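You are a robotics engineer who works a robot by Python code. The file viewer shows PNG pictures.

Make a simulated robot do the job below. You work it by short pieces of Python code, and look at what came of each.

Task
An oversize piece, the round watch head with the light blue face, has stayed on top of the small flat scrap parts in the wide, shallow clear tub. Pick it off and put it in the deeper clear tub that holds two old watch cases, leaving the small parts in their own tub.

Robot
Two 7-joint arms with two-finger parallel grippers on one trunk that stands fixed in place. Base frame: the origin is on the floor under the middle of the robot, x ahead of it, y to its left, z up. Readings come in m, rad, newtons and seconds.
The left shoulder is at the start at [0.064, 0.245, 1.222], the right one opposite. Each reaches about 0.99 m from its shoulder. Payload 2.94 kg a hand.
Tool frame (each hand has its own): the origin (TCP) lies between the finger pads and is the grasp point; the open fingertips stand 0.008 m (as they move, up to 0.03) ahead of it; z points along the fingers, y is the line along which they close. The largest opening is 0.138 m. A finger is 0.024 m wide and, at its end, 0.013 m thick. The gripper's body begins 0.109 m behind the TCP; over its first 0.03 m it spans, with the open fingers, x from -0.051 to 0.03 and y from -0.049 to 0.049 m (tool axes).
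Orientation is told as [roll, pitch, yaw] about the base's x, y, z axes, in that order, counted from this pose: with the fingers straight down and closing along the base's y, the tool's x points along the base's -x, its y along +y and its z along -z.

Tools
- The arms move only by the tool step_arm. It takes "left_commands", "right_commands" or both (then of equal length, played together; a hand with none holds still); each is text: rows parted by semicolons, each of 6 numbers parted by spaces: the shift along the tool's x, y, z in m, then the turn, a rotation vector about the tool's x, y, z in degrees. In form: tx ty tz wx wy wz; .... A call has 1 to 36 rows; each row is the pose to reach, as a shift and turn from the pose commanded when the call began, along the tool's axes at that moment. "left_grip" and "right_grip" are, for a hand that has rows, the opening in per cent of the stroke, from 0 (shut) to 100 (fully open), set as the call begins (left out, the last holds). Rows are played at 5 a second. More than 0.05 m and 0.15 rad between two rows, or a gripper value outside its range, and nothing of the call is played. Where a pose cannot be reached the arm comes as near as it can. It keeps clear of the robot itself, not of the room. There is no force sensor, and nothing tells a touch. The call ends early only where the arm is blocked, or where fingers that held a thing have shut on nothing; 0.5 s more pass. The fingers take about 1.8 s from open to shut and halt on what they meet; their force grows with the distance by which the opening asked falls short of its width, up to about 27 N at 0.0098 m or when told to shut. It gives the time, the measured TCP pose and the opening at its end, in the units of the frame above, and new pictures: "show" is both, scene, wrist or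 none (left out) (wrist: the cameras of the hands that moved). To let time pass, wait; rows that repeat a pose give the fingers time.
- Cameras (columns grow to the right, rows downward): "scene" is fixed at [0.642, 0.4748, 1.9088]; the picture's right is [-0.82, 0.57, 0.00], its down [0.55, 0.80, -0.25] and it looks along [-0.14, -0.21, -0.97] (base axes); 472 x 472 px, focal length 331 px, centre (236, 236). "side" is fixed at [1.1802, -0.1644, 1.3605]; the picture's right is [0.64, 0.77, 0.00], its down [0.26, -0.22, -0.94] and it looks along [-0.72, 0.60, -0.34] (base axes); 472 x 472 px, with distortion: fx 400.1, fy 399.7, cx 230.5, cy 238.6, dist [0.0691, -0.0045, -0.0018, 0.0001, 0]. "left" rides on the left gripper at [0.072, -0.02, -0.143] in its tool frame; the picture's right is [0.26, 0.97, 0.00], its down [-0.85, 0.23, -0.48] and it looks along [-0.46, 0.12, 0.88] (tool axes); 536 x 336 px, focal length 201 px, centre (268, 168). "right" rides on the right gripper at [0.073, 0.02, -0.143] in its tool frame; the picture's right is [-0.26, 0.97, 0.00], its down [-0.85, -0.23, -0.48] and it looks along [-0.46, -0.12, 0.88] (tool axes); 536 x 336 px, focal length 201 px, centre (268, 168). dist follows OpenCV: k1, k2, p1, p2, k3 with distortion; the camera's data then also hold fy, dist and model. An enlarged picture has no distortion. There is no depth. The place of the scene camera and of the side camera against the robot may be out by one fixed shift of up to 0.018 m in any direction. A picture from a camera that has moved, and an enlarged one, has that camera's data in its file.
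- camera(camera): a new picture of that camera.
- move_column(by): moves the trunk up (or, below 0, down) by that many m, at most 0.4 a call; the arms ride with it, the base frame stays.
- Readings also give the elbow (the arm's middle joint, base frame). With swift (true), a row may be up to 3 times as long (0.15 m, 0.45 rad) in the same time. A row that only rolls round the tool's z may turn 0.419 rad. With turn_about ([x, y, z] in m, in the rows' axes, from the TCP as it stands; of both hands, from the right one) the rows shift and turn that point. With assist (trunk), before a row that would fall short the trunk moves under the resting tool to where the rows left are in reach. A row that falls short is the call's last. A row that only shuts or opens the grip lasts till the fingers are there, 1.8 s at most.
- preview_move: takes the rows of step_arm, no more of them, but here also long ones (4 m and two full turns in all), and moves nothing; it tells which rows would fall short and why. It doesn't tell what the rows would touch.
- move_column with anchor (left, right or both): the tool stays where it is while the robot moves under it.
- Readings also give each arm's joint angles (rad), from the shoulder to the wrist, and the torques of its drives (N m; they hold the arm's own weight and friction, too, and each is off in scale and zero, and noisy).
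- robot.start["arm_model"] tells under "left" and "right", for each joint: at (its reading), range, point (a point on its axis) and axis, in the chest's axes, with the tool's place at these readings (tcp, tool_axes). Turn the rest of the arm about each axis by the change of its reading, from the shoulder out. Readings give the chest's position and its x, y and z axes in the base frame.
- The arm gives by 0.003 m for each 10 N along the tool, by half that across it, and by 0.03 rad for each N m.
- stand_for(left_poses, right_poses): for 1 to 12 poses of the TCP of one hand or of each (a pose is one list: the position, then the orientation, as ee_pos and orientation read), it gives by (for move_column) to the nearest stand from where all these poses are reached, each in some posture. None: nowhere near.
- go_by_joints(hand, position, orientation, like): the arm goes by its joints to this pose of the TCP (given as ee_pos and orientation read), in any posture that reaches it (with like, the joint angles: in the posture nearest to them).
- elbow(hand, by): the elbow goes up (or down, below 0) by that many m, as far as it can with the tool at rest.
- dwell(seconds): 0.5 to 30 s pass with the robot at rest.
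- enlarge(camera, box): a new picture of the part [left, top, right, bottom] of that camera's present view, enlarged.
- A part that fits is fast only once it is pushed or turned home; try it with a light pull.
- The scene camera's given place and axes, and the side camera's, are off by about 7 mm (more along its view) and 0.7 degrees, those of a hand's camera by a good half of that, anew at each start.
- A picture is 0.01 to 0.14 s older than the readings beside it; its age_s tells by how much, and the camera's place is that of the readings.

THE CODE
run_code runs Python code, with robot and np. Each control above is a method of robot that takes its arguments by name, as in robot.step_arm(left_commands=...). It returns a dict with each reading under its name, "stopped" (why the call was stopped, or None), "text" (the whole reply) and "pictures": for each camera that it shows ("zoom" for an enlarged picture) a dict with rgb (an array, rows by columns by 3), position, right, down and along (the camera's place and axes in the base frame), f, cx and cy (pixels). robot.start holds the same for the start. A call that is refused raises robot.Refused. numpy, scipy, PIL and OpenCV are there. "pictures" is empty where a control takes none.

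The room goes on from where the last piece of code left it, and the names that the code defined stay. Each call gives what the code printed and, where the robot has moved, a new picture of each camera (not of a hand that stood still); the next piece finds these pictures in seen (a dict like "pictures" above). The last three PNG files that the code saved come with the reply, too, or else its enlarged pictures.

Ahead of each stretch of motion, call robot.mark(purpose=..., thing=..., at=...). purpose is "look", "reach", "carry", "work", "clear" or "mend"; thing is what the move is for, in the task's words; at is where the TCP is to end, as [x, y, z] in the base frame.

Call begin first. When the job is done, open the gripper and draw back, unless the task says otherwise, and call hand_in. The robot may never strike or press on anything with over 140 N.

Request:
begin()

```text
The code runs in /workdir/runs/start0.
t: 0.0
left_ee_pos: [0.2664, 0.3394, 1.2115]
left_orientation: [0.0, -0.001, 0.001]
left_width: 0.1381
left_joint angles: [1.145, 2.056, -0.515, 2.225, -0.88, 1.773, -2.443]
left_joint torques: [6.92, 11.33, 7.21, -4.17, 1.39, -0.04, 0.01]
left_elbow: [0.036, 0.5851, 1.3793]
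right_ee_pos: [0.5095, 0.0052, 1.227]
right_orientation: [0.0, 0.003, -0.001]
right_width: 0.1381
right_joint angles: [1.918, 0.684, -1.155, 1.349, -1.253, 1.857, -1.993]
right_joint torques: [26.11, 10.77, 9.44, -4.96, 0.82, -0.11, 0.05]
right_elbow: [0.4086, -0.3068, 1.3784]
trunk travel left (down, up): [-0.383, 0.351]
chest position: [0.0242, -0.0008, 1.2129]
chest axes: [[0.9979, 0.0, -0.0653], [0.0, 1.0, -0.0003], [0.0653, 0.0003, 0.9979]]
at 0 s; pictures: scene, right, left, side
```

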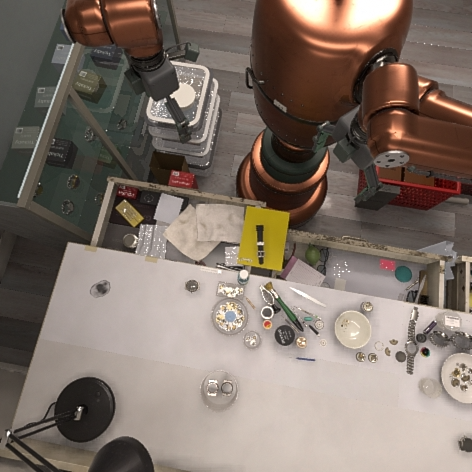

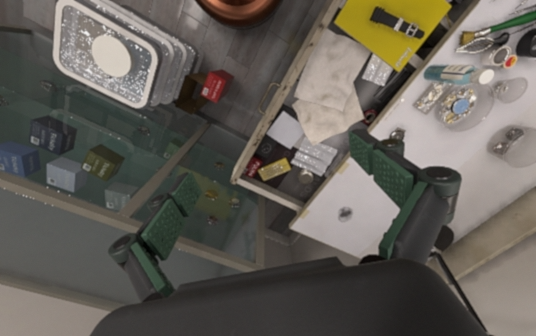

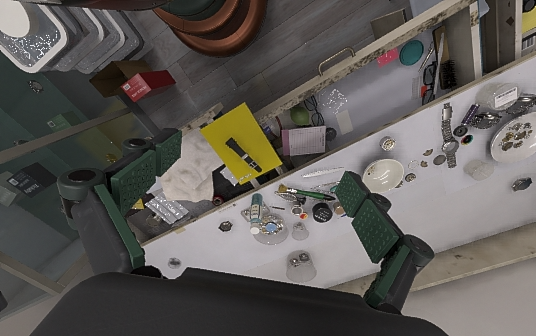

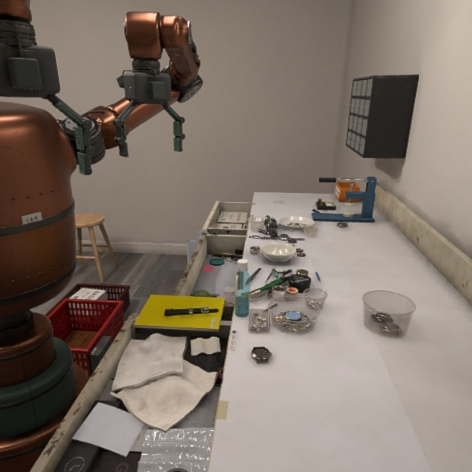

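```python
from PIL import Image
import json
print(robot.start.keys())
print(robot.start['text'])
Z={}
def zoom(cam,box,name):
    r=robot.enlarge(camera=cam,box=box)
    p=r['pictures']['zoom']
    Z[name]=p
    Image.fromarray(p['rgb']).save(name+'.png')
    print(name,p['rgb'].shape,{k:v for k,v in p.items() if k!='rgb'})
    return p
zoom('scene',[190,260,290,360],'sc1')
zoom('side',[230,260,340,370],'si1')
zoom('scene',[180,350,260,430],'sc2')
```

```text
dict_keys(['stopped', 'text', 't', 'left_ee_pos', 'left_orientation', 'left_width', 'left_joint angles', 'left_joint torques', 'left_elbow', 'right_ee_pos', 'right_orientation', 'right_width', 'right_joint angles', 'right_joint torques', 'right_elbow', 'trunk travel left (down, up)', 'chest position', 'chest axes', 'pictures', 'arm_model'])
t: 0.0
left_ee_pos: [0.2664, 0.3394, 1.2115]
left_orientation: [0.0, -0.001, 0.001]
left_width: 0.1381
left_joint angles: [1.145, 2.056, -0.515, 2.225, -0.88, 1.773, -2.443]
left_joint torques: [6.92, 11.33, 7.21, -4.17, 1.39, -0.04, 0.01]
left_elbow: [0.036, 0.5851, 1.3793]
right_ee_pos: [0.5095, 0.0052, 1.227]
right_orientation: [0.0, 0.003, -0.001]
right_width: 0.1381
right_joint angles: [1.918, 0.684, -1.155, 1.349, -1.253, 1.857, -1.993]
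right_joint torques: [26.11, 10.77, 9.44, -4.96, 0.82, -0.11, 0.05]
right_elbow: [0.4086, -0.3068, 1.3784]
trunk travel left (down, up): [-0.383, 0.351]
chest position: [0.0242, -0.0008, 1.2129]
chest axes: [[0.9979, 0.0, -0.0653], [0.0, 1.0, -0.0003], [0.0653, 0.0003, 0.9979]]
sc1 (472, 472, 3) {'position': array([0.642 , 0.4748, 1.9088]), 'right': array([-0.8239,  0.5667,  0.    ]), 'down': array([ 0.5484,  0.7972, -0.2525]), 'along': array([-0.1431, -0.2081, -0.9676]), 'f': 1564.0, 'cx': 217.1, 'cy': -113.3, 'age_s': 0.065}
si1 (472, 472, 3) {'position': array([ 1.1802, -0.1644,  1.3605]), 'right': array([0.6398, 0.7685, 0.    ]), 'down': array([ 0.2607, -0.217 , -0.9407]), 'along': array([-0.723 ,  0.6019, -0.3392]), 'f': 1726.5, 'cx': 2.0, 'cy': -92.4, 'age_s': 0.102}
sc2 (472, 472, 3) {'position': array([0.642 , 0.4748, 1.9088]), 'right': array([-0.8239,  0.5667,  0.    ]), 'down': array([ 0.5484,  0.7972, -0.2525]), 'along': array([-0.1431, -0.2081, -0.9676]), 'f': 1955.0, 'cx': 330.4, 'cy': -672.6, 'age_s': 0.065}
at 0 s; pictures: sc1.png, si1.png, sc2.png
```

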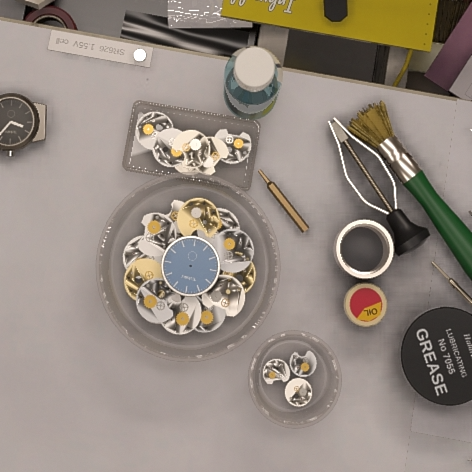

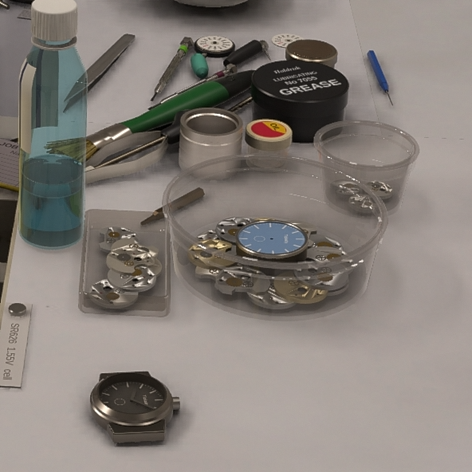

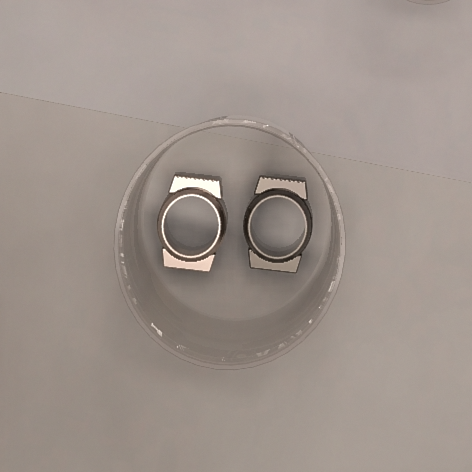

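```python
zoom('scene',[206,294,254,342],'sc3')
zoom('side',[266,290,326,350],'si2')
zoom('side',[354,278,424,348],'si3')
for c,p in robot.start['pictures'].items(): print(c,{k:v for k,v in p.items() if k!='rgb'})
```

```text
sc3 (472, 472, 3) {'position': array([0.642 , 0.4748, 1.9088]), 'right': array([-0.8239,  0.5667,  0.    ]), 'down': array([ 0.5484,  0.7972, -0.2525]), 'along': array([-0.1431, -0.2081, -0.9676]), 'f': 3258.3, 'cx': 295.0, 'cy': -570.3, 'age_s': 0.065}
si2 (472, 472, 3) {'position': array([ 1.1802, -0.1644,  1.3605]), 'right': array([0.6398, 0.7685, 0.    ]), 'down': array([ 0.2607, -0.217 , -0.9407]), 'along': array([-0.723 ,  0.6019, -0.3392]), 'f': 3157.9, 'cx': -278.7, 'cy': -404.6, 'age_s': 0.102}
si3 (472, 472, 3) {'position': array([ 1.1802, -0.1644,  1.3605]), 'right': array([0.6398, 0.7685, 0.    ]), 'down': array([ 0.2607, -0.217 , -0.9407]), 'along': array([-0.723 ,  0.6019, -0.3392]), 'f': 2715.5, 'cx': -825.5, 'cy': -264.6, 'age_s': 0.102}
scene {'position': array([0.642 , 0.4748, 1.9088]), 'right': array([-0.8239,  0.5667,  0.    ]), 'down': array([ 0.5484,  0.7972, -0.2525]), 'along': array([-0.1431, -0.2081, -0.9676]), 'f': 331.4, 'cx': 236.0, 'cy': 236.0, 'age_s': 0.065}
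right {'position': array([0.4382, 0.0257, 1.3683]), 'right': array([2.604e-01, 9.655e-01, 6.000e-04]), 'down': array([ 0.8494, -0.2294,  0.4753]), 'along': array([ 0.459 , -0.1232, -0.8798]), 'f': 200.7, 'cx': 268.0, 'cy': 168.0, 'age_s': 0.031}
left {'position': array([0.1953, 0.32  , 1.3538]), 'right': array([-2.616e-01,  9.652e-01, -4.000e-04]), 'down': array([0.849 , 0.2304, 0.4756]), 'along': array([ 0.4592,  0.124 , -0.8797]), 'f': 200.7, 'cx': 268.0, 'cy': 168.0, 'age_s': 0.016}
side {'position': array([ 1.1802, -0.1644,  1.3605]), 'right': array([0.6398, 0.7685, 0.    ]), 'down': array([ 0.2607, -0.217 , -0.9407]), 'along': array([-0.723 ,  0.6019, -0.3392]), 'f': 400.1, 'cx': 230.5, 'cy': 238.6, 'fy': 399.7, 'dist': array([ 0.0691, -0.0045, -0.0018,  0.0001,  0.    ]), 'model': 'radial', 'age_s': 0.102}
at 0 s; pictures: sc3.png, si2.png, si3.png
```

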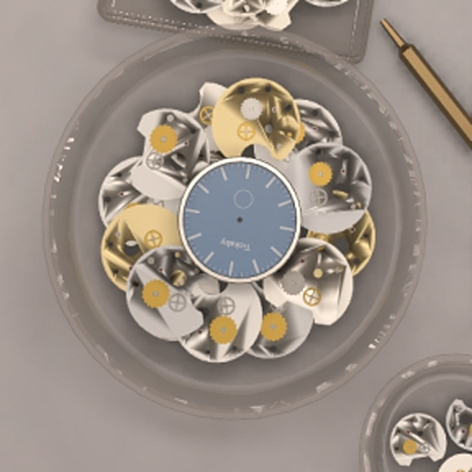

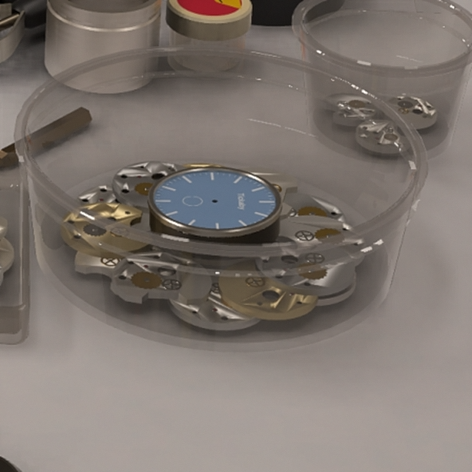

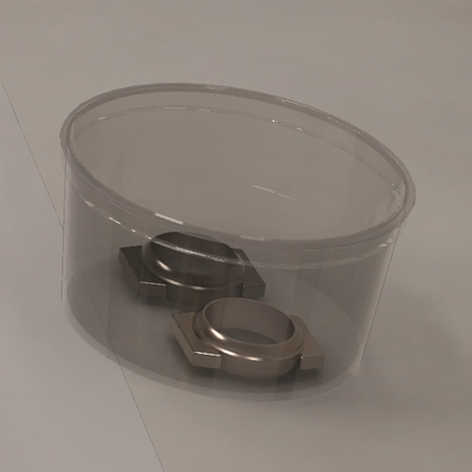

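```python
zoom('right',[420,60,510,150],'r1')
zoom('left',[235,190,310,265],'l1')
zoom('left',[270,235,335,300],'l2')
print(json.dumps(robot.start['arm_model'],default=lambda x:np.array(x).tolist()))
```

```text
r1 (336, 536, 3) {'position': array([0.4382, 0.0257, 1.3683]), 'right': array([2.604e-01, 9.655e-01, 6.000e-04]), 'down': array([ 0.8494, -0.2294,  0.4753]), 'along': array([ 0.459 , -0.1232, -0.8798]), 'f': 749.4, 'cx': -464.5, 'cy': 403.2, 'age_s': 0.031}
l1 (336, 536, 3) {'position': array([0.1953, 0.32  , 1.3538]), 'right': array([-2.616e-01,  9.652e-01, -4.000e-04]), 'down': array([0.849 , 0.2304, 0.4756]), 'along': array([ 0.4592,  0.124 , -0.8797]), 'f': 899.3, 'cx': 247.8, 'cy': -98.6, 'age_s': 0.016}
l2 (336, 536, 3) {'position': array([0.1953, 0.32  , 1.3538]), 'right': array([-2.616e-01,  9.652e-01, -4.000e-04]), 'down': array([0.849 , 0.2304, 0.4756]), 'along': array([ 0.4592,  0.124 , -0.8797]), 'f': 1037.6, 'cx': 89.7, 'cy': -346.3, 'age_s': 0.016}
{"left": {"at": [1.14546, 2.05513, -0.51417, 2.22617, -0.87947, 1.7736, -2.44381], "range": [[-1.15192, 2.96706], [-0.40143, 2.56563], [-2.56563, 2.56563], [0.03491, 2.51327], [-2.86234, 2.86234], [-2.00713, 2.00713], [-3.00197, 3.00197]], "point": [[0.0197, 0.1746, 0.0002], [0.0396, 0.2448, 0.0125], [0.0208, 0.3477, 0.0532], [0.0023, 0.5851, 0.1672], [0.0949, 0.5368, 0.2154], [0.2259, 0.3387, 0.2713], [0.2295, 0.3387, 0.2164]], "axis": [[0.0001, -0.9553, -0.2958], [0.4124, -0.2694, 0.8703], [0.1671, -0.9167, -0.363], [0.5769, 0.3895, -0.718], [-0.7357, 0.6296, -0.2497], [0.6411, 0.7662, 0.0429], [-0.0656, -0.0009, 0.9978]], "slides": [false, false, false, false, false, false, false], "tcp": [0.2427, 0.3389, 0.0148], "tool_axes": [[-0.9978, 0.0, -0.0656], [-0.0001, 1.0, 0.0009], [0.0656, 0.0009, -0.9978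]]}, "right": {"at": [1.91742, 0.68417, -1.15558, 1.34862, -1.25262, 1.85773, -1.99264], "range": [[-1.15192, 2.96706], [-0.40143, 2.56563], [-2.56563, 2.56563], [0.03491, 2.51327], [-2.86234, 2.86234], [-2.00713, 2.00713], [-3.00197, 3.00197]], "point": [[0.0197, -0.1753, 0.0001], [0.0402, -0.2406, 0.028], [0.1381, -0.2704, 0.0743], [0.3725, -0.3095, 0.1893], [0.4394, -0.2276, 0.2346], [0.4674, 0.0048, 0.3033], [0.471, 0.0048, 0.2484]], "axis": [[-0.0001, -0.9554, 0.2953], [0.34, -0.2777, -0.8985], [0.8718, -0.2651, 0.4119], [-0.4534, -0.1184, 0.8834], [0.373, 0.875, 0.3087], [-0.9107, 0.4089, -0.0585], [0.0646, 0.0011, -0.9979]], "slides": [false, false, false, false, false, false, false], "tcp": [0.484, 0.0051, 0.0469], "tool_axes": [[-0.9979, -0.0006, -0.0646], [-0.0006, 1.0, 0.0011], [0.0646, 0.0011, -0.9979]]}}
at 0 s; pictures: r1.png, l1.png, l2.png
```

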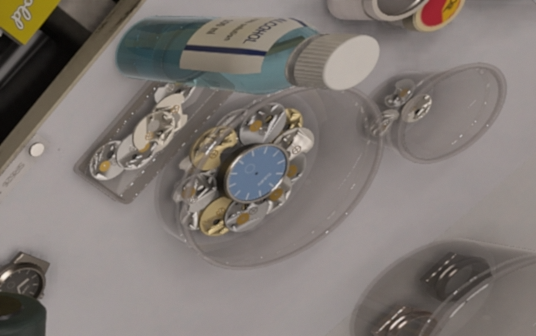

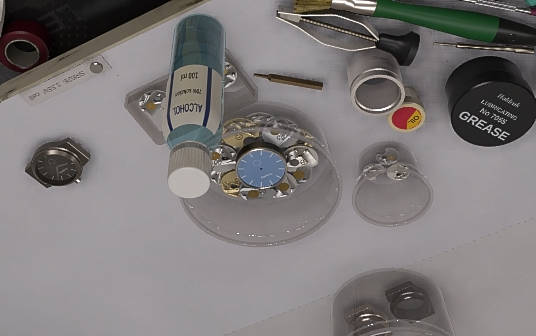

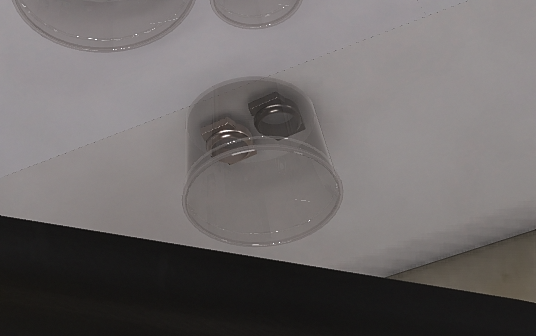

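```python
def ray(p,u,v):
    d=np.array(p['along'])+np.array(p['right'])*(u-p['cx'])/p['f']+np.array(p['down'])*(v-p['cy'])/p['f']
    return np.array(p['position']),d/np.linalg.norm(d)
def tri(obs):
    A=np.zeros((3,3));b=np.zeros(3);R=[]
    for n,u,v in obs:
        o,d=ray(Z[n],u,v);M=np.eye(3)-np.outer(d,d);A+=M;b+=M@o;R.append((o,M))
    x=np.linalg.solve(A,b)
    return x.round(4),[ (M@(x-o)).round(4) for o,M in R]
def proj(p,X):
    d=np.array(X)-np.array(p['position'])
    z=d@np.array(p['along'])
    return np.stack([p['cx']+p['f']*(d@np.array(p['right']))/z,p['cy']+p['f']*(d@np.array(p['down']))/z],-1)
def onz(p,u,v,z):
    o,d=ray(p,u,v);return o+d*(z-o[2])/d[2]
W=[('sc3',240,219.5),('si2',214.5,201),('r1',256.5,173),('l1',261,169.5)]
print(tri(W));print(tri(W[:2]));print(tri(W[2:]))
B=[('sc1',256,67),('si1',53,3),('r1',351,62),('l1',188.5,182)]
print('bottle',tri(B),tri(B[:2]),tri(B[2:]))
C=[('sc1',140,55),('si1',17.5,309),('r1',37,149.5),('l1',96,67)]
print('cell',tri(C),tri(C[:2]),tri(C[2:]))
O=[('sc1',366,305),('si1',268,129),('l1',405.5,119)]
print('oil',tri(O))
```

```text
(array([0.6513, 0.4521, 0.8801]), [array([ 0.0055,  0.0017, -0.    ]), array([-0.004 , -0.0067, -0.0044]), array([-0.0023,  0.0058,  0.004 ]), array([ 0.0007, -0.0008,  0.0005])])
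(array([0.6506, 0.4545, 0.8848]), [array([ 0.0049,  0.004 , -0.0001]), array([-0.0049, -0.004 ,  0.0001])])
(array([0.6583, 0.4545, 0.869 ]), [array([0.0011, 0.001 , 0.0013]), array([-0.0011, -0.001 , -0.0013])])
bottle (array([0.5552, 0.3827, 1.0015]), [array([ 0.0045,  0.0008, -0.0005]), array([-0.0022, -0.0062, -0.0058]), array([-0.0037,  0.0067,  0.0051]), array([ 0.0014, -0.0013,  0.0012])]) (array([0.5544, 0.3856, 1.0079]), [array([ 0.0031,  0.0031, -0.0006]), array([-0.0031, -0.0031,  0.0006])]) (array([0.5627, 0.3848, 0.9892]), [array([0.001 , 0.0009, 0.0012]), array([-0.001 , -0.0009, -0.0012])])
cell (array([0.6014, 0.3201, 0.8688]), [array([ 0.0048,  0.0023, -0.0006]), array([-0.0027, -0.0054, -0.0022]), array([-0.0034,  0.005 ,  0.0018]), array([ 0.0012, -0.002 ,  0.001 ])]) (array([0.6004, 0.3219, 0.8717]), [array([ 0.0037,  0.0036, -0.0007]), array([-0.0037, -0.0036,  0.0007])]) (array([0.6089, 0.3218, 0.8564]), [array([0.0004, 0.0004, 0.0004]), array([-0.0004, -0.0004, -0.0004])])
oil (array([0.5728, 0.5355, 0.8902]), [array([ 0.0045,  0.0026, -0.0002]), array([-0.0052, -0.0056, -0.0018]), array([0.0007, 0.003 , 0.002 ])])
at 0 s; pictures: none, as the robot has not moved
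```

```python
from scipy.optimize import least_squares
def fitcirc(obs,x0):
    def res(x):
        r=[]
        for n,pts in obs:
            for u,v in pts:
                P=onz(Z[n],u,v,x[2]); r.append(np.hypot(P[0]-x[0],P[1]-x[1])-x[3])
        return r
    s=least_squares(res,x0);return s.x.round(4),np.round(s.fun,4)
deep=[('sc2',[(113,245),(232,116),(346,240),(225,369),(150,340),(310,150),(150,155)]),
('si3',[(61,137),(160,83),(415,195),(310,248),(170,227),(300,104)]),
('l2',[(182,200),(262,136),(343,192),(258,247)])]
print(fitcirc(deep,[0.8,0.6,0.92,0.055]))
print(fitcirc(deep[:2],[0.8,0.6,0.92,0.055]))
sh=[('sc3',[(42,220),(235,30),(427,225),(235,419)]),('si2',[(16,140),(190,48),(428,175),(250,279)]),('l1',[(180,200),(260,247),(343,180),(262,101)]),('r1',[(232,268),(384,135),(300,88)])]
print(fitcirc(sh,[0.65,0.45,0.9,0.055]))
print(fitcirc(sh[:2],[0.65,0.45,0.9,0.055]))
print('caseA',tri([('sc2',191,224),('si3',249,322),('l2',229,142)]))
print('caseB',tri([('sc2',278,226),('si3',193,253),('l2',276,119)]))
for yaw in [0,0.5,0.9,-0.5,1.57]:
    r=robot.stand_for(left_poses=[[0.655,0.453,0.87,0,0,yaw],[0.655,0.453,1.0,0,0,yaw],[0.81,0.62,1.0,0,0,yaw],[0.81,0.62,0.87,0,0,yaw]])
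    print(yaw,r['text'])
```

```text
(array([0.7846, 0.6023, 0.9248, 0.0554]), array([ 0.0003,  0.0037, -0.0028, -0.0064, -0.0028,  0.0013,  0.0022,
       -0.0133,  0.0011,  0.0117,  0.0025, -0.0071,  0.0093,  0.0026,
        0.0119, -0.0072, -0.0071]))
(array([0.7878, 0.6015, 0.928 , 0.0549]), array([-0.0025,  0.0058,  0.001 , -0.0079, -0.006 ,  0.0051,  0.0016,
       -0.0104, -0.002 ,  0.0091,  0.0043, -0.0026,  0.0045]))
(array([0.6498, 0.4521, 0.8963, 0.0599]), array([-0.0026,  0.0001, -0.0007, -0.0056, -0.0096,  0.0124,  0.0088,
        0.0012, -0.0017,  0.001 , -0.0023,  0.017 ,  0.0028, -0.0122,
       -0.0084]))
(array([0.6527, 0.4542, 0.9003, 0.0598]), array([-0.0037,  0.0032,  0.0005, -0.009 , -0.0069,  0.0054,  0.0045,
        0.0062]))
caseA (array([0.8065, 0.5907, 0.8736]), [array([0.0046, 0.0039, 0.0011]), array([-0.0069, -0.007 , -0.0058]), array([0.0023, 0.0031, 0.0047])])
caseB (array([0.7722, 0.6145, 0.875 ]), [array([0.005, 0.003, 0.001]), array([-0.0069, -0.0069, -0.0055]), array([0.0018, 0.0039, 0.0045])])
0 by: None
0.5 by: None
0.9 by: None
-0.5 by: None
1.57 by: None
at 0 s; pictures: scene, side
```

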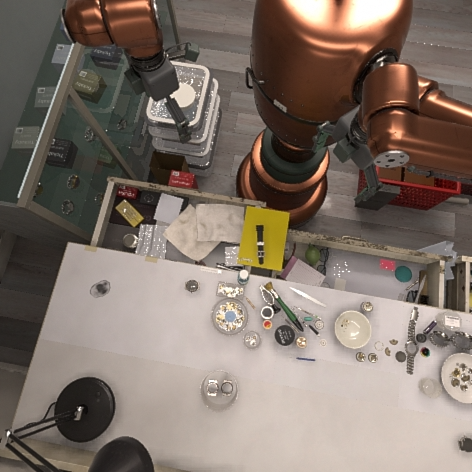

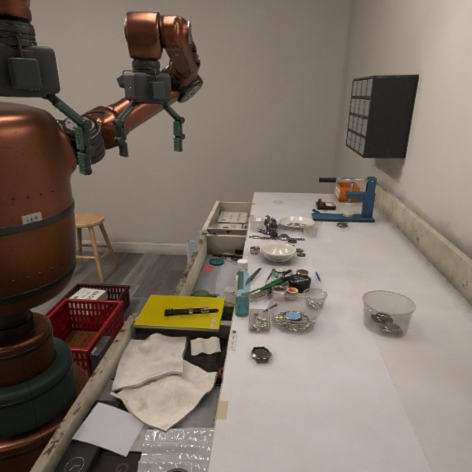

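```python
from scipy.spatial.transform import Rotation as Rot
R0=np.diag([-1.,1,-1])
def Rm(o): return Rot.from_euler('xyz',o).as_matrix()@R0
def ori(R): return Rot.from_matrix(R@R0).as_euler('xyz')
def lean(az,t,yaw):
    # fingers lean toward azimuth az by t; hand yawed by yaw
    ax=np.array([np.sin(az),-np.cos(az),0])
    return Rot.from_rotvec(ax*t).as_matrix()@Rm([0,0,yaw])
print(lean(0.46,0.3,0)[:,2])
for yaw in [0,0.46]:
  for P in ([0.655,0.453,0.87],[0.655,0.453,1.0],[0.79,0.60,0.875],[0.79,0.60,0.97]):
    out=[]
    for t in [0,10,15,20,25,30]:
        r=robot.stand_for(left_poses=[list(P)+ori(lean(0.46,np.radians(t),yaw)).tolist()])
        out.append((t,r.get('by')))
    print(yaw,P,out)
print(r)
```

```text
[ 0.26480162  0.13119564 -0.95533649]
0 [0.655, 0.453, 0.87] [(0, -0.2), (10, 0.0), (15, 0.0), (20, 0.0), (25, 0.0), (30, 0.0)]
0 [0.655, 0.453, 1.0] [(0, -0.1), (10, 0.0), (15, 0.0), (20, 0.0), (25, 0.0), (30, 0.0)]
0 [0.79, 0.6, 0.875] [(0, None), (10, None), (15, -0.3), (20, -0.3), (25, -0.3), (30, -0.3)]
0 [0.79, 0.6, 0.97] [(0, None), (10, None), (15, None), (20, -0.2), (25, -0.2), (30, -0.2)]
0.46 [0.655, 0.453, 0.87] [(0, -0.2), (10, 0.0), (15, 0.0), (20, 0.0), (25, 0.0), (30, 0.0)]
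0.46 [0.655, 0.453, 1.0] [(0, -0.1), (10, 0.0), (15, 0.0), (20, 0.0), (25, 0.0), (30, 0.0)]
0.46 [0.79, 0.6, 0.875] [(0, None), (10, None), (15, -0.3), (20, -0.3), (25, -0.3), (30, -0.3)]
0.46 [0.79, 0.6, 0.97] [(0, None), (10, None), (15, None), (20, -0.2), (25, -0.2), (30, -0.2)]
{'stopped': None, 'text': 'by: -0.2', 'by': -0.2, 'pictures': {}}
at 0 s; pictures: scene, side
```

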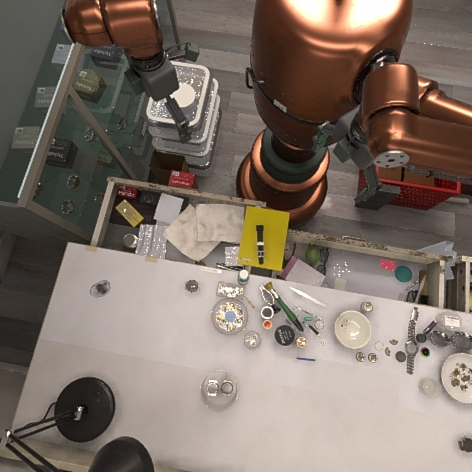

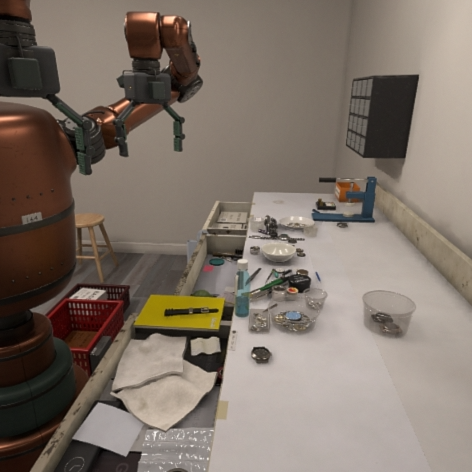

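```python
zoom('side',[105,65,200,160],'g1')
zoom('side',[0,70,110,180],'g2')
zoom('scene',[315,115,415,215],'g3')
for h in ['left','right']:
    P=np.array(robot.start[h+'_ee_pos'])
    for s in (-1,1):
        X=P+[0,s*0.069,-0.008]
        print(h,s,[proj(Z[n],X).round(1) for n in ['g1','g2','g3']])
```

```text
g1 (472, 472, 3) {'position': array([ 1.1802, -0.1644,  1.3605]), 'right': array([0.6398, 0.7685, 0.    ]), 'down': array([ 0.2607, -0.217 , -0.9407]), 'along': array([-0.723 ,  0.6019, -0.3392]), 'f': 2004.4, 'cx': 622.7, 'cy': 859.7, 'age_s': 0.102}
g2 (472, 472, 3) {'position': array([ 1.1802, -0.1644,  1.3605]), 'right': array([0.6398, 0.7685, 0.    ]), 'down': array([ 0.2607, -0.217 , -0.9407]), 'along': array([-0.723 ,  0.6019, -0.3392]), 'f': 1743.0, 'cx': 984.2, 'cy': 720.6, 'age_s': 0.102}
g3 (472, 472, 3) {'position': array([0.642 , 0.4748, 1.9088]), 'right': array([-0.8239,  0.5667,  0.    ]), 'down': array([ 0.5484,  0.7972, -0.2525]), 'along': array([-0.1431, -0.2081, -0.9676]), 'f': 1564.0, 'cx': -372.9, 'cy': 571.1, 'age_s': 0.065}
left -1 [array([108. , 479.9]), array([536.7, 390.3]), array([ 16. , 187.8])]
left 1 [array([349.2, 453. ]), array([746.4, 366.9]), array([193.9, 402.6])]
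right -1 [array([-565.5,  645. ]), array([-49. , 533.9]), array([-756.9,  -71.1])]
right 1 [array([-105.4,  582.6]), array([351.1, 479.7]), array([-612.3,  128.5])]
at 0 s; pictures: g1.png, g2.png, g3.png
```

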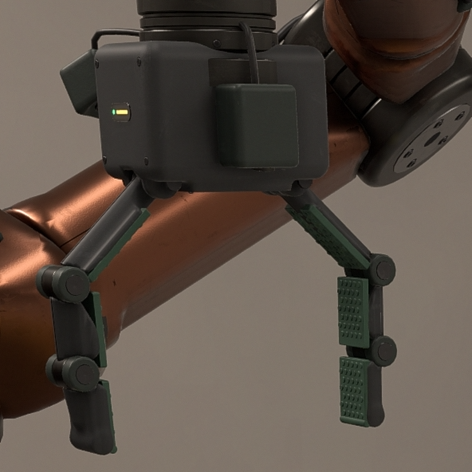

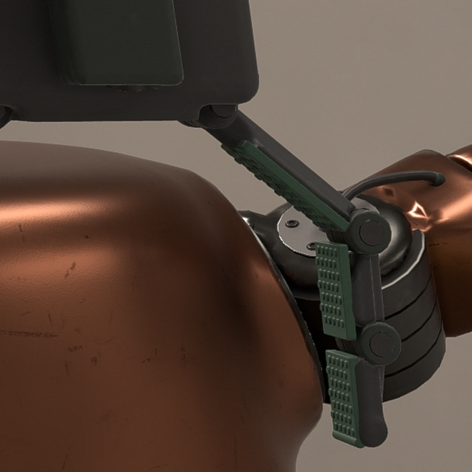

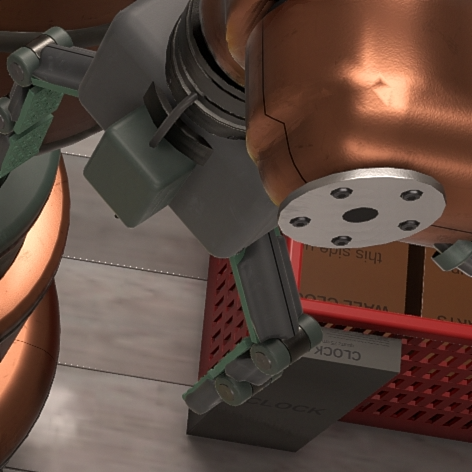

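```python
import time
t0=time.time()
def by(P,R):
    return robot.stand_for(left_poses=[list(map(float,P))+ori(R).tolist()]).get('by')
for z in [1.22,1.1,0.95,0.8]:
    out=[]
    for x in np.arange(1.0,1.30,0.03):
        out.append((round(x,2),by([x,0.245,z],lean(0,np.radians(85),0))))
        if out[-1][1] is None: break
    print(z,out,time.time()-t0)
# drawer front corners
for uv in [(108,180),(245,203),(290,230),(440,258),(245,207),(289,212)]:
    print(uv,onz(robot.start['pictures']['scene'],*uv,0.82).round(3))
```

```text
1.22 [(np.float64(1.0), -0.2), (np.float64(1.03), -0.2), (np.float64(1.06), None)] 0.25046634674072266
1.1 [(np.float64(1.0), -0.3), (np.float64(1.03), -0.3), (np.float64(1.06), -0.3), (np.float64(1.09), -0.3), (np.float64(1.12), None)] 0.7143793106079102
0.95 [(np.float64(1.0), -0.3), (np.float64(1.03), -0.3), (np.float64(1.06), -0.3), (np.float64(1.09), -0.3), (np.float64(1.12), -0.3), (np.float64(1.15), None)] 1.2280969619750977
0.8 [(np.float64(1.0), -0.3), (np.float64(1.03), -0.3), (np.float64(1.06), -0.3), (np.float64(1.09), -0.3), (np.float64(1.12), None)] 1.654679298400879
(108, 180) [ 0.739 -0.186  0.82 ]
(245, 203) [0.388 0.16  0.82 ]
(290, 230) [0.317 0.328 0.82 ]
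(440, 258) [-0.037  0.689  0.82 ]
(245, 207) [0.396 0.173 0.82 ]
(289, 212) [0.281 0.274 0.82 ]
at 0 s; pictures: scene, side
```

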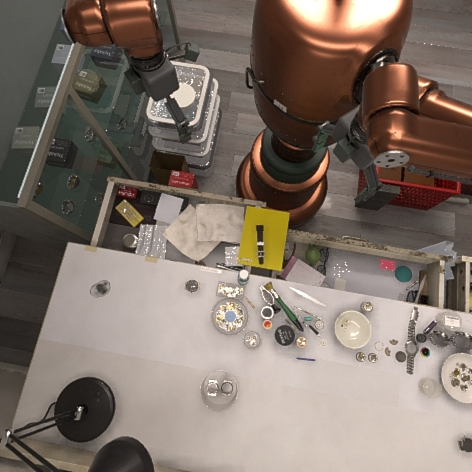

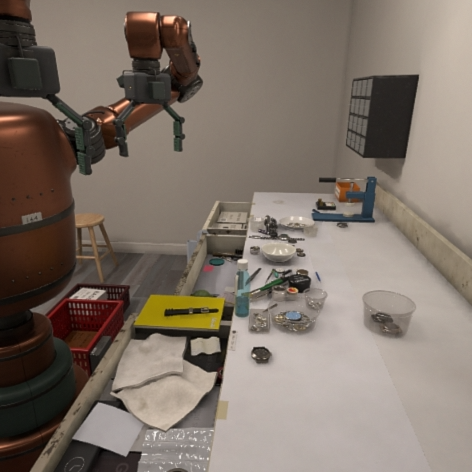

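```python
az=np.arctan2(0.60-0.245,0.79-0.16); print(az)
u=np.array([np.cos(az),np.sin(az),0])
for t in [0,10,15,20,25]:
  for z in [0.895,0.98]:
    out=[];last='x'
    for s in np.arange(-0.24,0.12,0.01):
        b=by(np.array([0.792,0.60,z])+s*u,lean(az,np.radians(t),az))
        if b!=last: out.append((round(float(s),2),b)); last=b
        if b is None: break
    print(t,z,out)
print(time.time()-t0)
```

```text
0.5131427558368007
0 0.895 [(-0.24, 0.0), (-0.22, -0.1), (-0.19, -0.2), (-0.12, -0.3), (-0.06, None)]
0 0.98 [(-0.24, 0.0), (-0.21, -0.1), (-0.09, None)]
10 0.895 [(-0.24, 0.0), (-0.17, -0.1), (-0.14, -0.2), (-0.09, -0.3), (-0.01, None)]
10 0.98 [(-0.24, 0.0), (-0.17, -0.1), (-0.06, -0.2), (-0.04, None)]
15 0.895 [(-0.24, 0.0), (-0.15, -0.1), (-0.12, -0.2), (-0.08, -0.3), (0.01, None)]
15 0.98 [(-0.24, 0.0), (-0.15, -0.1), (-0.05, -0.2), (-0.02, None)]
20 0.895 [(-0.24, 0.0), (-0.13, -0.1), (-0.1, -0.2), (-0.08, -0.3), (0.04, None)]
20 0.98 [(-0.24, 0.0), (-0.12, -0.1), (-0.06, -0.2), (0.01, None)]
25 0.895 [(-0.24, 0.0), (-0.11, -0.1), (-0.08, -0.2), (-0.06, -0.3), (0.06, None)]
25 0.98 [(-0.24, 0.0), (-0.1, -0.1), (-0.08, -0.2), (0.03, None)]
39.926793813705444
at 0 s; pictures: scene, side
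```

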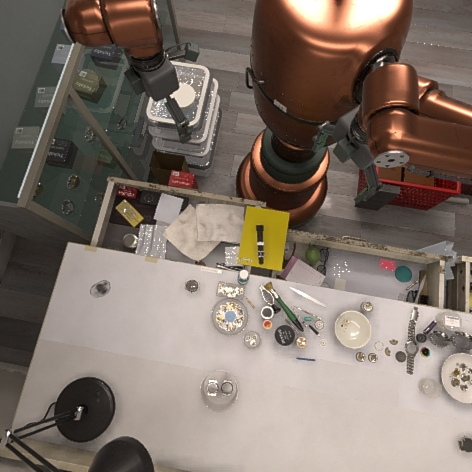

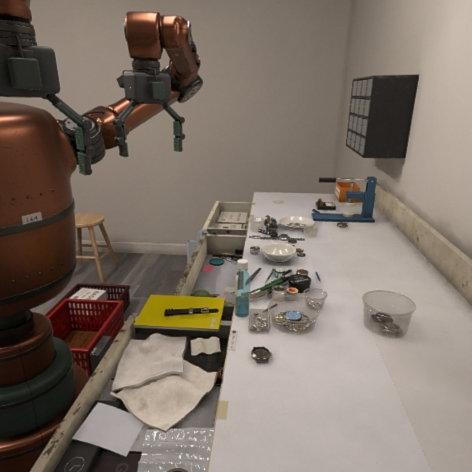

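```python
cam_of=lambda n: {'sc':'scene','si':'side','g1':'side','g2':'side','g3':'scene'}.get(n[:2], 'left' if n[0]=='l' else 'right')
cams=['scene','side','left','right']
def corr(p,c):
    # c: shift(3) and rotvec(3) in the camera's own axes
    A=np.stack([p['right'],p['down'],p['along']],1)
    A2=A@Rot.from_rotvec(c[3:]).as_matrix()
    q=dict(p);q['position']=np.array(p['position'])+A@c[:3];q['right'],q['down'],q['along']=A2.T
    return q
feats={'W':W,'B':B,'C':C,'O':O,'cA':[('sc2',191,224),('si3',249,322),('l2',229,142)],'cB':[('sc2',278,226),('si3',193,253),('l2',276,119)],
'w2':[('sc1',11,121),('si1',130,395),('l1',53,167)],'punch':[('sc1',261,170),('si1',140,223),('l1',254,74)],'ring':[('sc1',364,249),('si1',211,124),('l1',379,94)],'gr':[('si1',300,81),('l1',493,114)]}
Lp=np.array(robot.start['left_ee_pos']);Rp=np.array(robot.start['right_ee_pos'])
known=[('g1',352,423,Lp+[0,0.069,-0.008]),('g2',346,441,Rp+[0,0.069,-0.008])]
def BA(feats,known):
    names=list(feats)
    x0=np.concatenate([np.zeros(27)]+[tri(feats[k])[0] for k in names])
    def res(x):
        c={k:x[6*i:6*i+6] for i,k in enumerate(cams)};sh=x[24:27];r=[]
        for k in cams:
            p=robot.start['pictures'][k];A=np.stack([p['right'],p['down'],p['along']],1)
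            if k in('scene','side'): r+=list((c[k][:3]-A.T@sh)/[.0035,.0035,.006])+list(c[k][3:]/0.007)
            else: r+=list(c[k][:3]/[.002,.002,.0035])+list(c[k][3:]/0.004)
        r+=list(sh/0.009)
        for i,k in enumerate(names):
            X=x[27+3*i:30+3*i]
            for n,u_,v in feats[k]: r+=list((proj(corr(Z[n],c[cam_of(n)]),X)-[u_,v])/1.0)
        for n,u_,v,X in known: r+=list((proj(corr(Z[n],c[cam_of(n)]),X)-[u_,v])/2.0)
        return np.array(r)
    s=least_squares(res,x0)
    cov=np.linalg.inv(s.jac.T@s.jac);sd=np.sqrt(np.diag(cov))
    c={k:s.x[6*i:6*i+6] for i,k in enumerate(cams)}
    P={k:s.x[27+3*i:30+3*i] for i,k in enumerate(names)}
    print('cost',s.cost,'max',abs(s.fun).max())
    for k in cams: print(k,c[k].round(4))
    for i,k in enumerate(names): print(k,P[k].round(4),sd[27+3*i:30+3*i].round(4))
    return c,P,s
CC,PP,s=BA(feats,known)
def ZC(n): return corr(Z[n],CC[cam_of(n)])
def fitcirc(obs,x0):
    def res(x):
        r=[]
        for n,pts in obs:
            for u_,v in pts:
                P=onz(ZC(n),u_,v,x[2]); r.append(np.hypot(P[0]-x[0],P[1]-x[1])-x[3])
        return r
    s=least_squares(res,x0);return s.x.round(4),np.round(s.fun,4)
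print(fitcirc(deep,[0.8,0.6,0.92,0.055]));print(fitcirc(sh,[0.65,0.45,0.9,0.055]))
print(fitcirc([('sc3',[(178,219),(240,156),(302,219),(240,282)]),('si2',[(148,200),(283,202),(214,168),(216,236)])],[0.65,0.45,0.87,0.02]))
```

```text
cost 24.604782448432577 max 1.9928924385608013
scene [-0.0034  0.0045  0.0085 -0.0024 -0.0047  0.0017]
side [ 0.0005  0.0165  0.0124  0.0023 -0.0043  0.0066]
left [-0.0031 -0.003  -0.0013 -0.0038 -0.0016 -0.0003]
right [-0.0009  0.0009 -0.006  -0.0002 -0.0037  0.0014]
W [0.6555 0.4497 0.8738] [0.0022 0.002  0.0024]
B [0.56   0.381  0.9945] [0.0019 0.0015 0.0017]
C [0.6062 0.3178 0.8621] [0.0021 0.0016 0.0023]
O [0.5783 0.532  0.8804] [0.0021 0.0022 0.0024]
cA [0.8109 0.5859 0.8669] [0.0026 0.0027 0.0028]
cB [0.7766 0.6101 0.8676] [0.0025 0.0028 0.0028]
w2 [0.7004 0.3053 0.8681] [0.0024 0.0016 0.0024]
punch [0.5834 0.4249 0.8607] [0.0021 0.0019 0.0024]
ring [0.5591 0.5043 0.8852] [0.002  0.0021 0.0023]
gr [0.555  0.5859 0.8856] [0.002  0.0025 0.0024]
(array([0.7933, 0.5971, 0.9142, 0.0548]), array([-0.0007,  0.0001, -0.0006, -0.0013,  0.0001, -0.0001, -0.0014,
       -0.0011,  0.0002, -0.0015,  0.0001, -0.    , -0.002 , -0.0012,
        0.0038,  0.0001,  0.0056]))
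(array([0.6557, 0.4493, 0.8878, 0.0607]), array([-0.0015, -0.0045, -0.0036, -0.0027, -0.0037,  0.0052, -0.002 ,
        0.003 , -0.0003,  0.006 , -0.0018,  0.014 , -0.0017,  0.0006,
       -0.007 ]))
(array([0.6555, 0.4495, 0.8735, 0.0189]), array([-0.    ,  0.0001,  0.0001, -0.0005, -0.0001,  0.0005, -0.0001,
       -0.    ]))
at 0 s; pictures: none, as the robot has not moved
```

```python
from scipy.spatial.transform import Slerp
from scipy.special import comb
cmdP=np.array(robot.start['left_ee_pos']);cmdR=Rm(robot.start['left_orientation'])
def rows_of(poses):
    out=[]
    for P,R in poses:
        t=cmdR.T@(np.array(P)-cmdP);w=np.degrees(Rot.from_matrix(cmdR.T@R).as_rotvec())
        out.append(' '.join('%.5f'%v for v in list(t)+list(w)))
    return '; '.join(out)
def bez(ctrl,Rend,n):
    C=np.array([cmdP]+[np.array(c,float) for c in ctrl]);k=len(C)-1
    tt=np.linspace(0,1,400)
    pts=sum(comb(k,i)*(tt**i*(1-tt)**(k-i))[:,None]*C[i] for i in range(k+1))
    L=np.r_[0,np.cumsum(np.linalg.norm(np.diff(pts,axis=0),axis=1))];L/=L[-1]
    sl=Slerp([0,1],Rot.from_matrix([cmdR,Rend]));out=[]
    for i in range(1,n+1):
        a=i/n;a=0.25*a+0.75*(3*a*a-2*a**3)
        out.append((np.array([np.interp(a,L,pts[:,j]) for j in range(3)]),sl(min(a,1)).as_matrix()))
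    return out
def play(poses,grip=None,show=None):
    global cmdP,cmdR,last
    kw=dict(left_commands=rows_of(poses))
    if grip is not None: kw['left_grip']=grip
    if show: kw['show']=show
    last=robot.step_arm(**kw)
    cmdP,cmdR=np.array(poses[-1][0]),poses[-1][1]
    print(last['stopped']);print(last['text']);return last
YAW=0.51
path=bez([[0.60,0.434,1.15],[0.6555,0.4497,1.12],[0.6555,0.4497,1.0]],Rm([0,0,YAW]),15)
for P,R in path: print(P.round(3),ori(R).round(2))
print(robot.preview_move(left_commands=rows_of(path))['text'])
```

```text
[0.279 0.343 1.209] [-0.   -0.    0.01]
[0.299 0.349 1.205] [-0.   -0.    0.04]
[0.327 0.357 1.2  ] [-0.   -0.    0.07]
[0.36  0.366 1.194] [-0.  -0.   0.1]
[0.398 0.377 1.186] [-0.   -0.    0.14]
[0.438 0.388 1.177] [-0.   -0.    0.19]
[0.481 0.4   1.166] [-0.   -0.    0.23]
[0.523 0.412 1.154] [-0.   -0.    0.28]
[0.564 0.424 1.138] [-0.   -0.    0.32]
[0.601 0.434 1.119] [-0.   -0.    0.37]
[0.63  0.442 1.093] [-0.   -0.    0.41]
[0.647 0.447 1.063] [-0.   -0.    0.44]
[0.653 0.449 1.035] [-0.   -0.    0.47]
[0.655 0.45  1.013] [-0.  -0.   0.5]
[0.656 0.45  1.   ] [0.   0.   0.51]
every row is in reach
at 0 s; pictures: scene, side
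```

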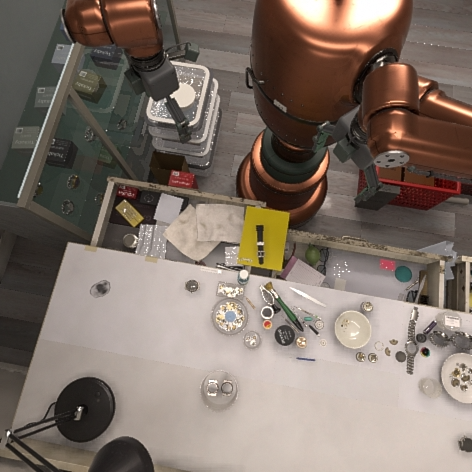

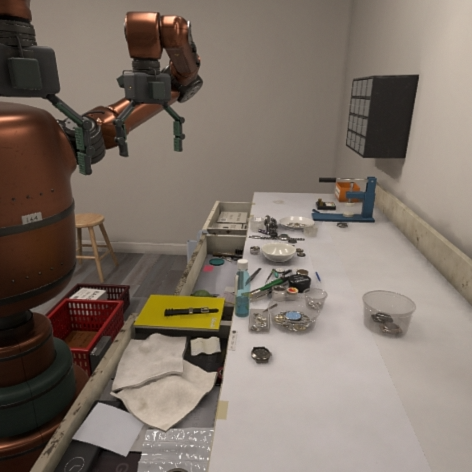

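```python
robot.mark(purpose="reach",thing="round watch head with the light blue face",at=[0.6555,0.4497,0.894])
play(path,grip=39)
p=robot.camera(camera='left')['pictures']['left']
uv=proj(p,PP['W']);print(uv)
zoom('left',[int(uv[0]-56),int(uv[1]-35),int(uv[0]+56),int(uv[1]+35)],'l3')
zoom('side',[245,190,355,300],'si4')
```

```text
None
t: 3.5
left_ee_pos: [0.657, 0.449, 0.9994]
left_orientation: [-0.001, -0.002, 0.509]
left_width: 0.0532
left_joint angles: [1.269, 1.183, -1.012, 1.035, -1.607, 1.648, -2.517]
left_joint torques: [27.29, 18.25, 10.6, 0.5, 1.42, -0.18, 0.01]
left_elbow: [0.3193, 0.5203, 1.2326]
right_ee_pos: [0.5097, 0.0049, 1.2268]
right_orientation: [0.0, 0.003, -0.001]
right_width: 0.1381
right_joint angles: [1.916, 0.684, -1.155, 1.349, -1.253, 1.857, -1.993]
right_joint torques: [26.13, 10.34, 9.61, -5.52, 0.82, -0.08, 0.12]
right_elbow: [0.4086, -0.3068, 1.3784]
left joints allow a turn about the tool's z of: [0.349, -5.411]
trunk travel left (down, up): [-0.383, 0.351]
chest position: [0.0244, -0.0007, 1.2129]
chest axes: [[0.9979, -0.0001, -0.0655], [0.0, 1.0, -0.0003], [0.0655, 0.0003, 0.9979]]
[270.22511415 121.03664352]
l3 (336, 536, 3) {'position': array([0.6047, 0.3964, 1.1428]), 'right': array([-0.6981,  0.716 , -0.0014]), 'down': array([0.629 , 0.6142, 0.4767]), 'along': array([ 0.3422,  0.3319, -0.879 ]), 'f': 960.6, 'cx': 258.4, 'cy': 392.9, 'age_s': 0.048}
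si4 (472, 472, 3) {'position': array([ 1.1802, -0.1644,  1.3605]), 'right': array([0.6398, 0.7685, 0.    ]), 'down': array([ 0.2607, -0.217 , -0.9407]), 'along': array([-0.723 ,  0.6019, -0.3392]), 'f': 1717.7, 'cx': -60.6, 'cy': 208.3, 'age_s': 0.067}
at 4 s; pictures: scene, left, side, l3.png, si4.png
```

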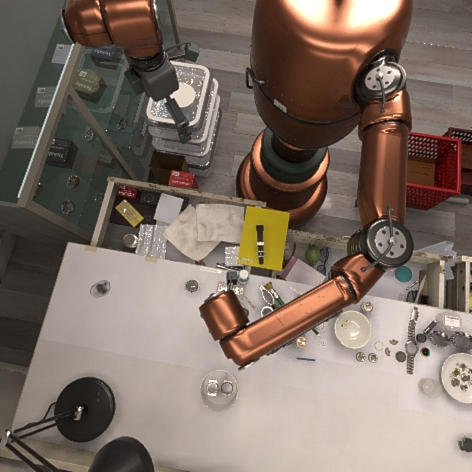

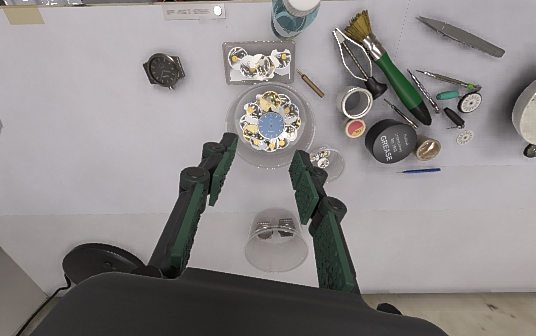

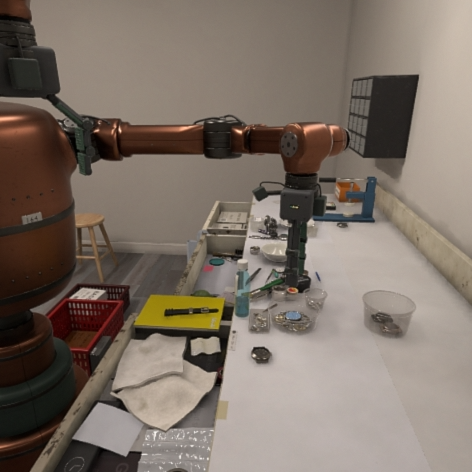

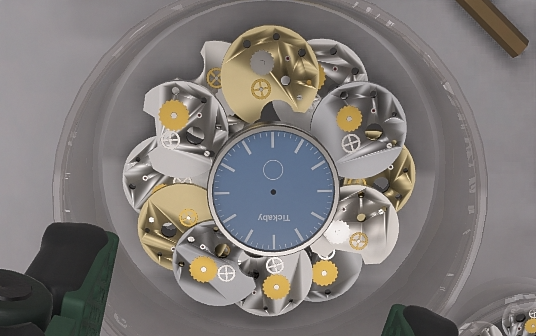

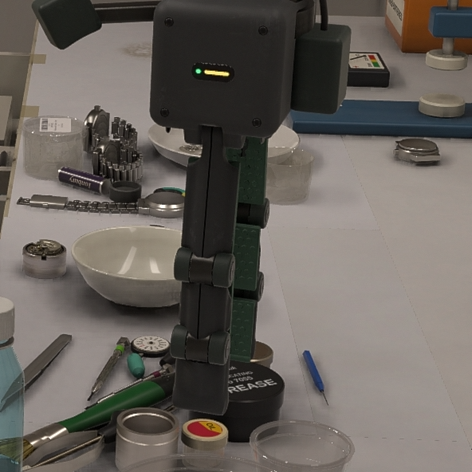

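```python
S1=dict(last)
zoom('left',[196,122,336,210],'l4')
zoom('left',[216,200,336,276],'l5')
zoom('side',[272,250,322,300],'si5')
```

```text
l4 (336, 536, 3) {'position': array([0.6047, 0.3964, 1.1428]), 'right': array([-0.6981,  0.716 , -0.0014]), 'down': array([0.629 , 0.6142, 0.4767]), 'along': array([ 0.3422,  0.3319, -0.879 ]), 'f': 766.4, 'cx': 275.6, 'cy': 175.6, 'age_s': 0.048}
l5 (336, 536, 3) {'position': array([0.6047, 0.3964, 1.1428]), 'right': array([-0.6981,  0.716 , -0.0014]), 'down': array([0.629 , 0.6142, 0.4767]), 'along': array([ 0.3422,  0.3319, -0.879 ]), 'f': 887.4, 'cx': 232.6, 'cy': -141.5, 'age_s': 0.048}
si5 (472, 472, 3) {'position': array([ 1.1802, -0.1644,  1.3605]), 'right': array([0.6398, 0.7685, 0.    ]), 'down': array([ 0.2607, -0.217 , -0.9407]), 'along': array([-0.723 ,  0.6019, -0.3392]), 'f': 3778.3, 'cx': -390.3, 'cy': -107.9, 'age_s': 0.067}
at 4 s; pictures: l4.png, l5.png, si5.png
```

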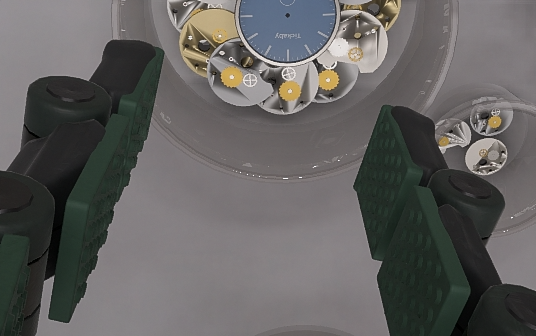

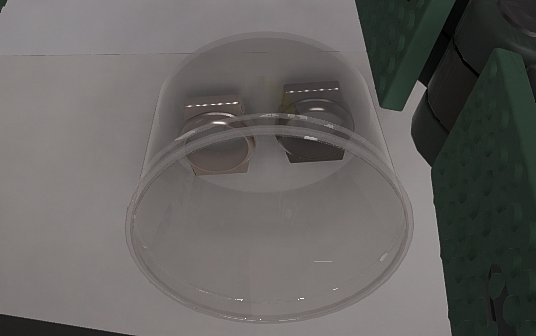

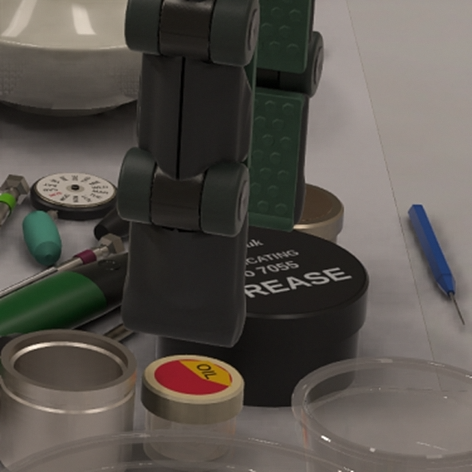

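```python
zoom('left',[290,55,430,143],'l6')
zoom('left',[120,0,280,100],'l7')
p=zoom('side',[270,296,316,342],'si6')
Image.fromarray(p['rgb'][120:400]).resize((1416,840),Image.BICUBIC).save('si6.png')
```

```text
l6 (336, 536, 3) {'position': array([0.6047, 0.3964, 1.1428]), 'right': array([-0.6981,  0.716 , -0.0014]), 'down': array([0.629 , 0.6142, 0.4767]), 'along': array([ 0.3422,  0.3319, -0.879 ]), 'f': 766.4, 'cx': -83.3, 'cy': 431.5, 'age_s': 0.048}
l7 (336, 536, 3) {'position': array([0.6047, 0.3964, 1.1428]), 'right': array([-0.6981,  0.716 , -0.0014]), 'down': array([0.629 , 0.6142, 0.4767]), 'along': array([ 0.3422,  0.3319, -0.879 ]), 'f': 672.4, 'cx': 495.8, 'cy': 562.8, 'age_s': 0.048}
si6 (472, 472, 3) {'position': array([ 1.1802, -0.1644,  1.3605]), 'right': array([0.6398, 0.7685, 0.    ]), 'down': array([ 0.2607, -0.217 , -0.9407]), 'along': array([-0.723 ,  0.6019, -0.3392]), 'f': 4120.6, 'cx': -405.0, 'cy': -589.7, 'age_s': 0.067}
at 4 s; pictures: l6.png, l7.png, si6.png
```

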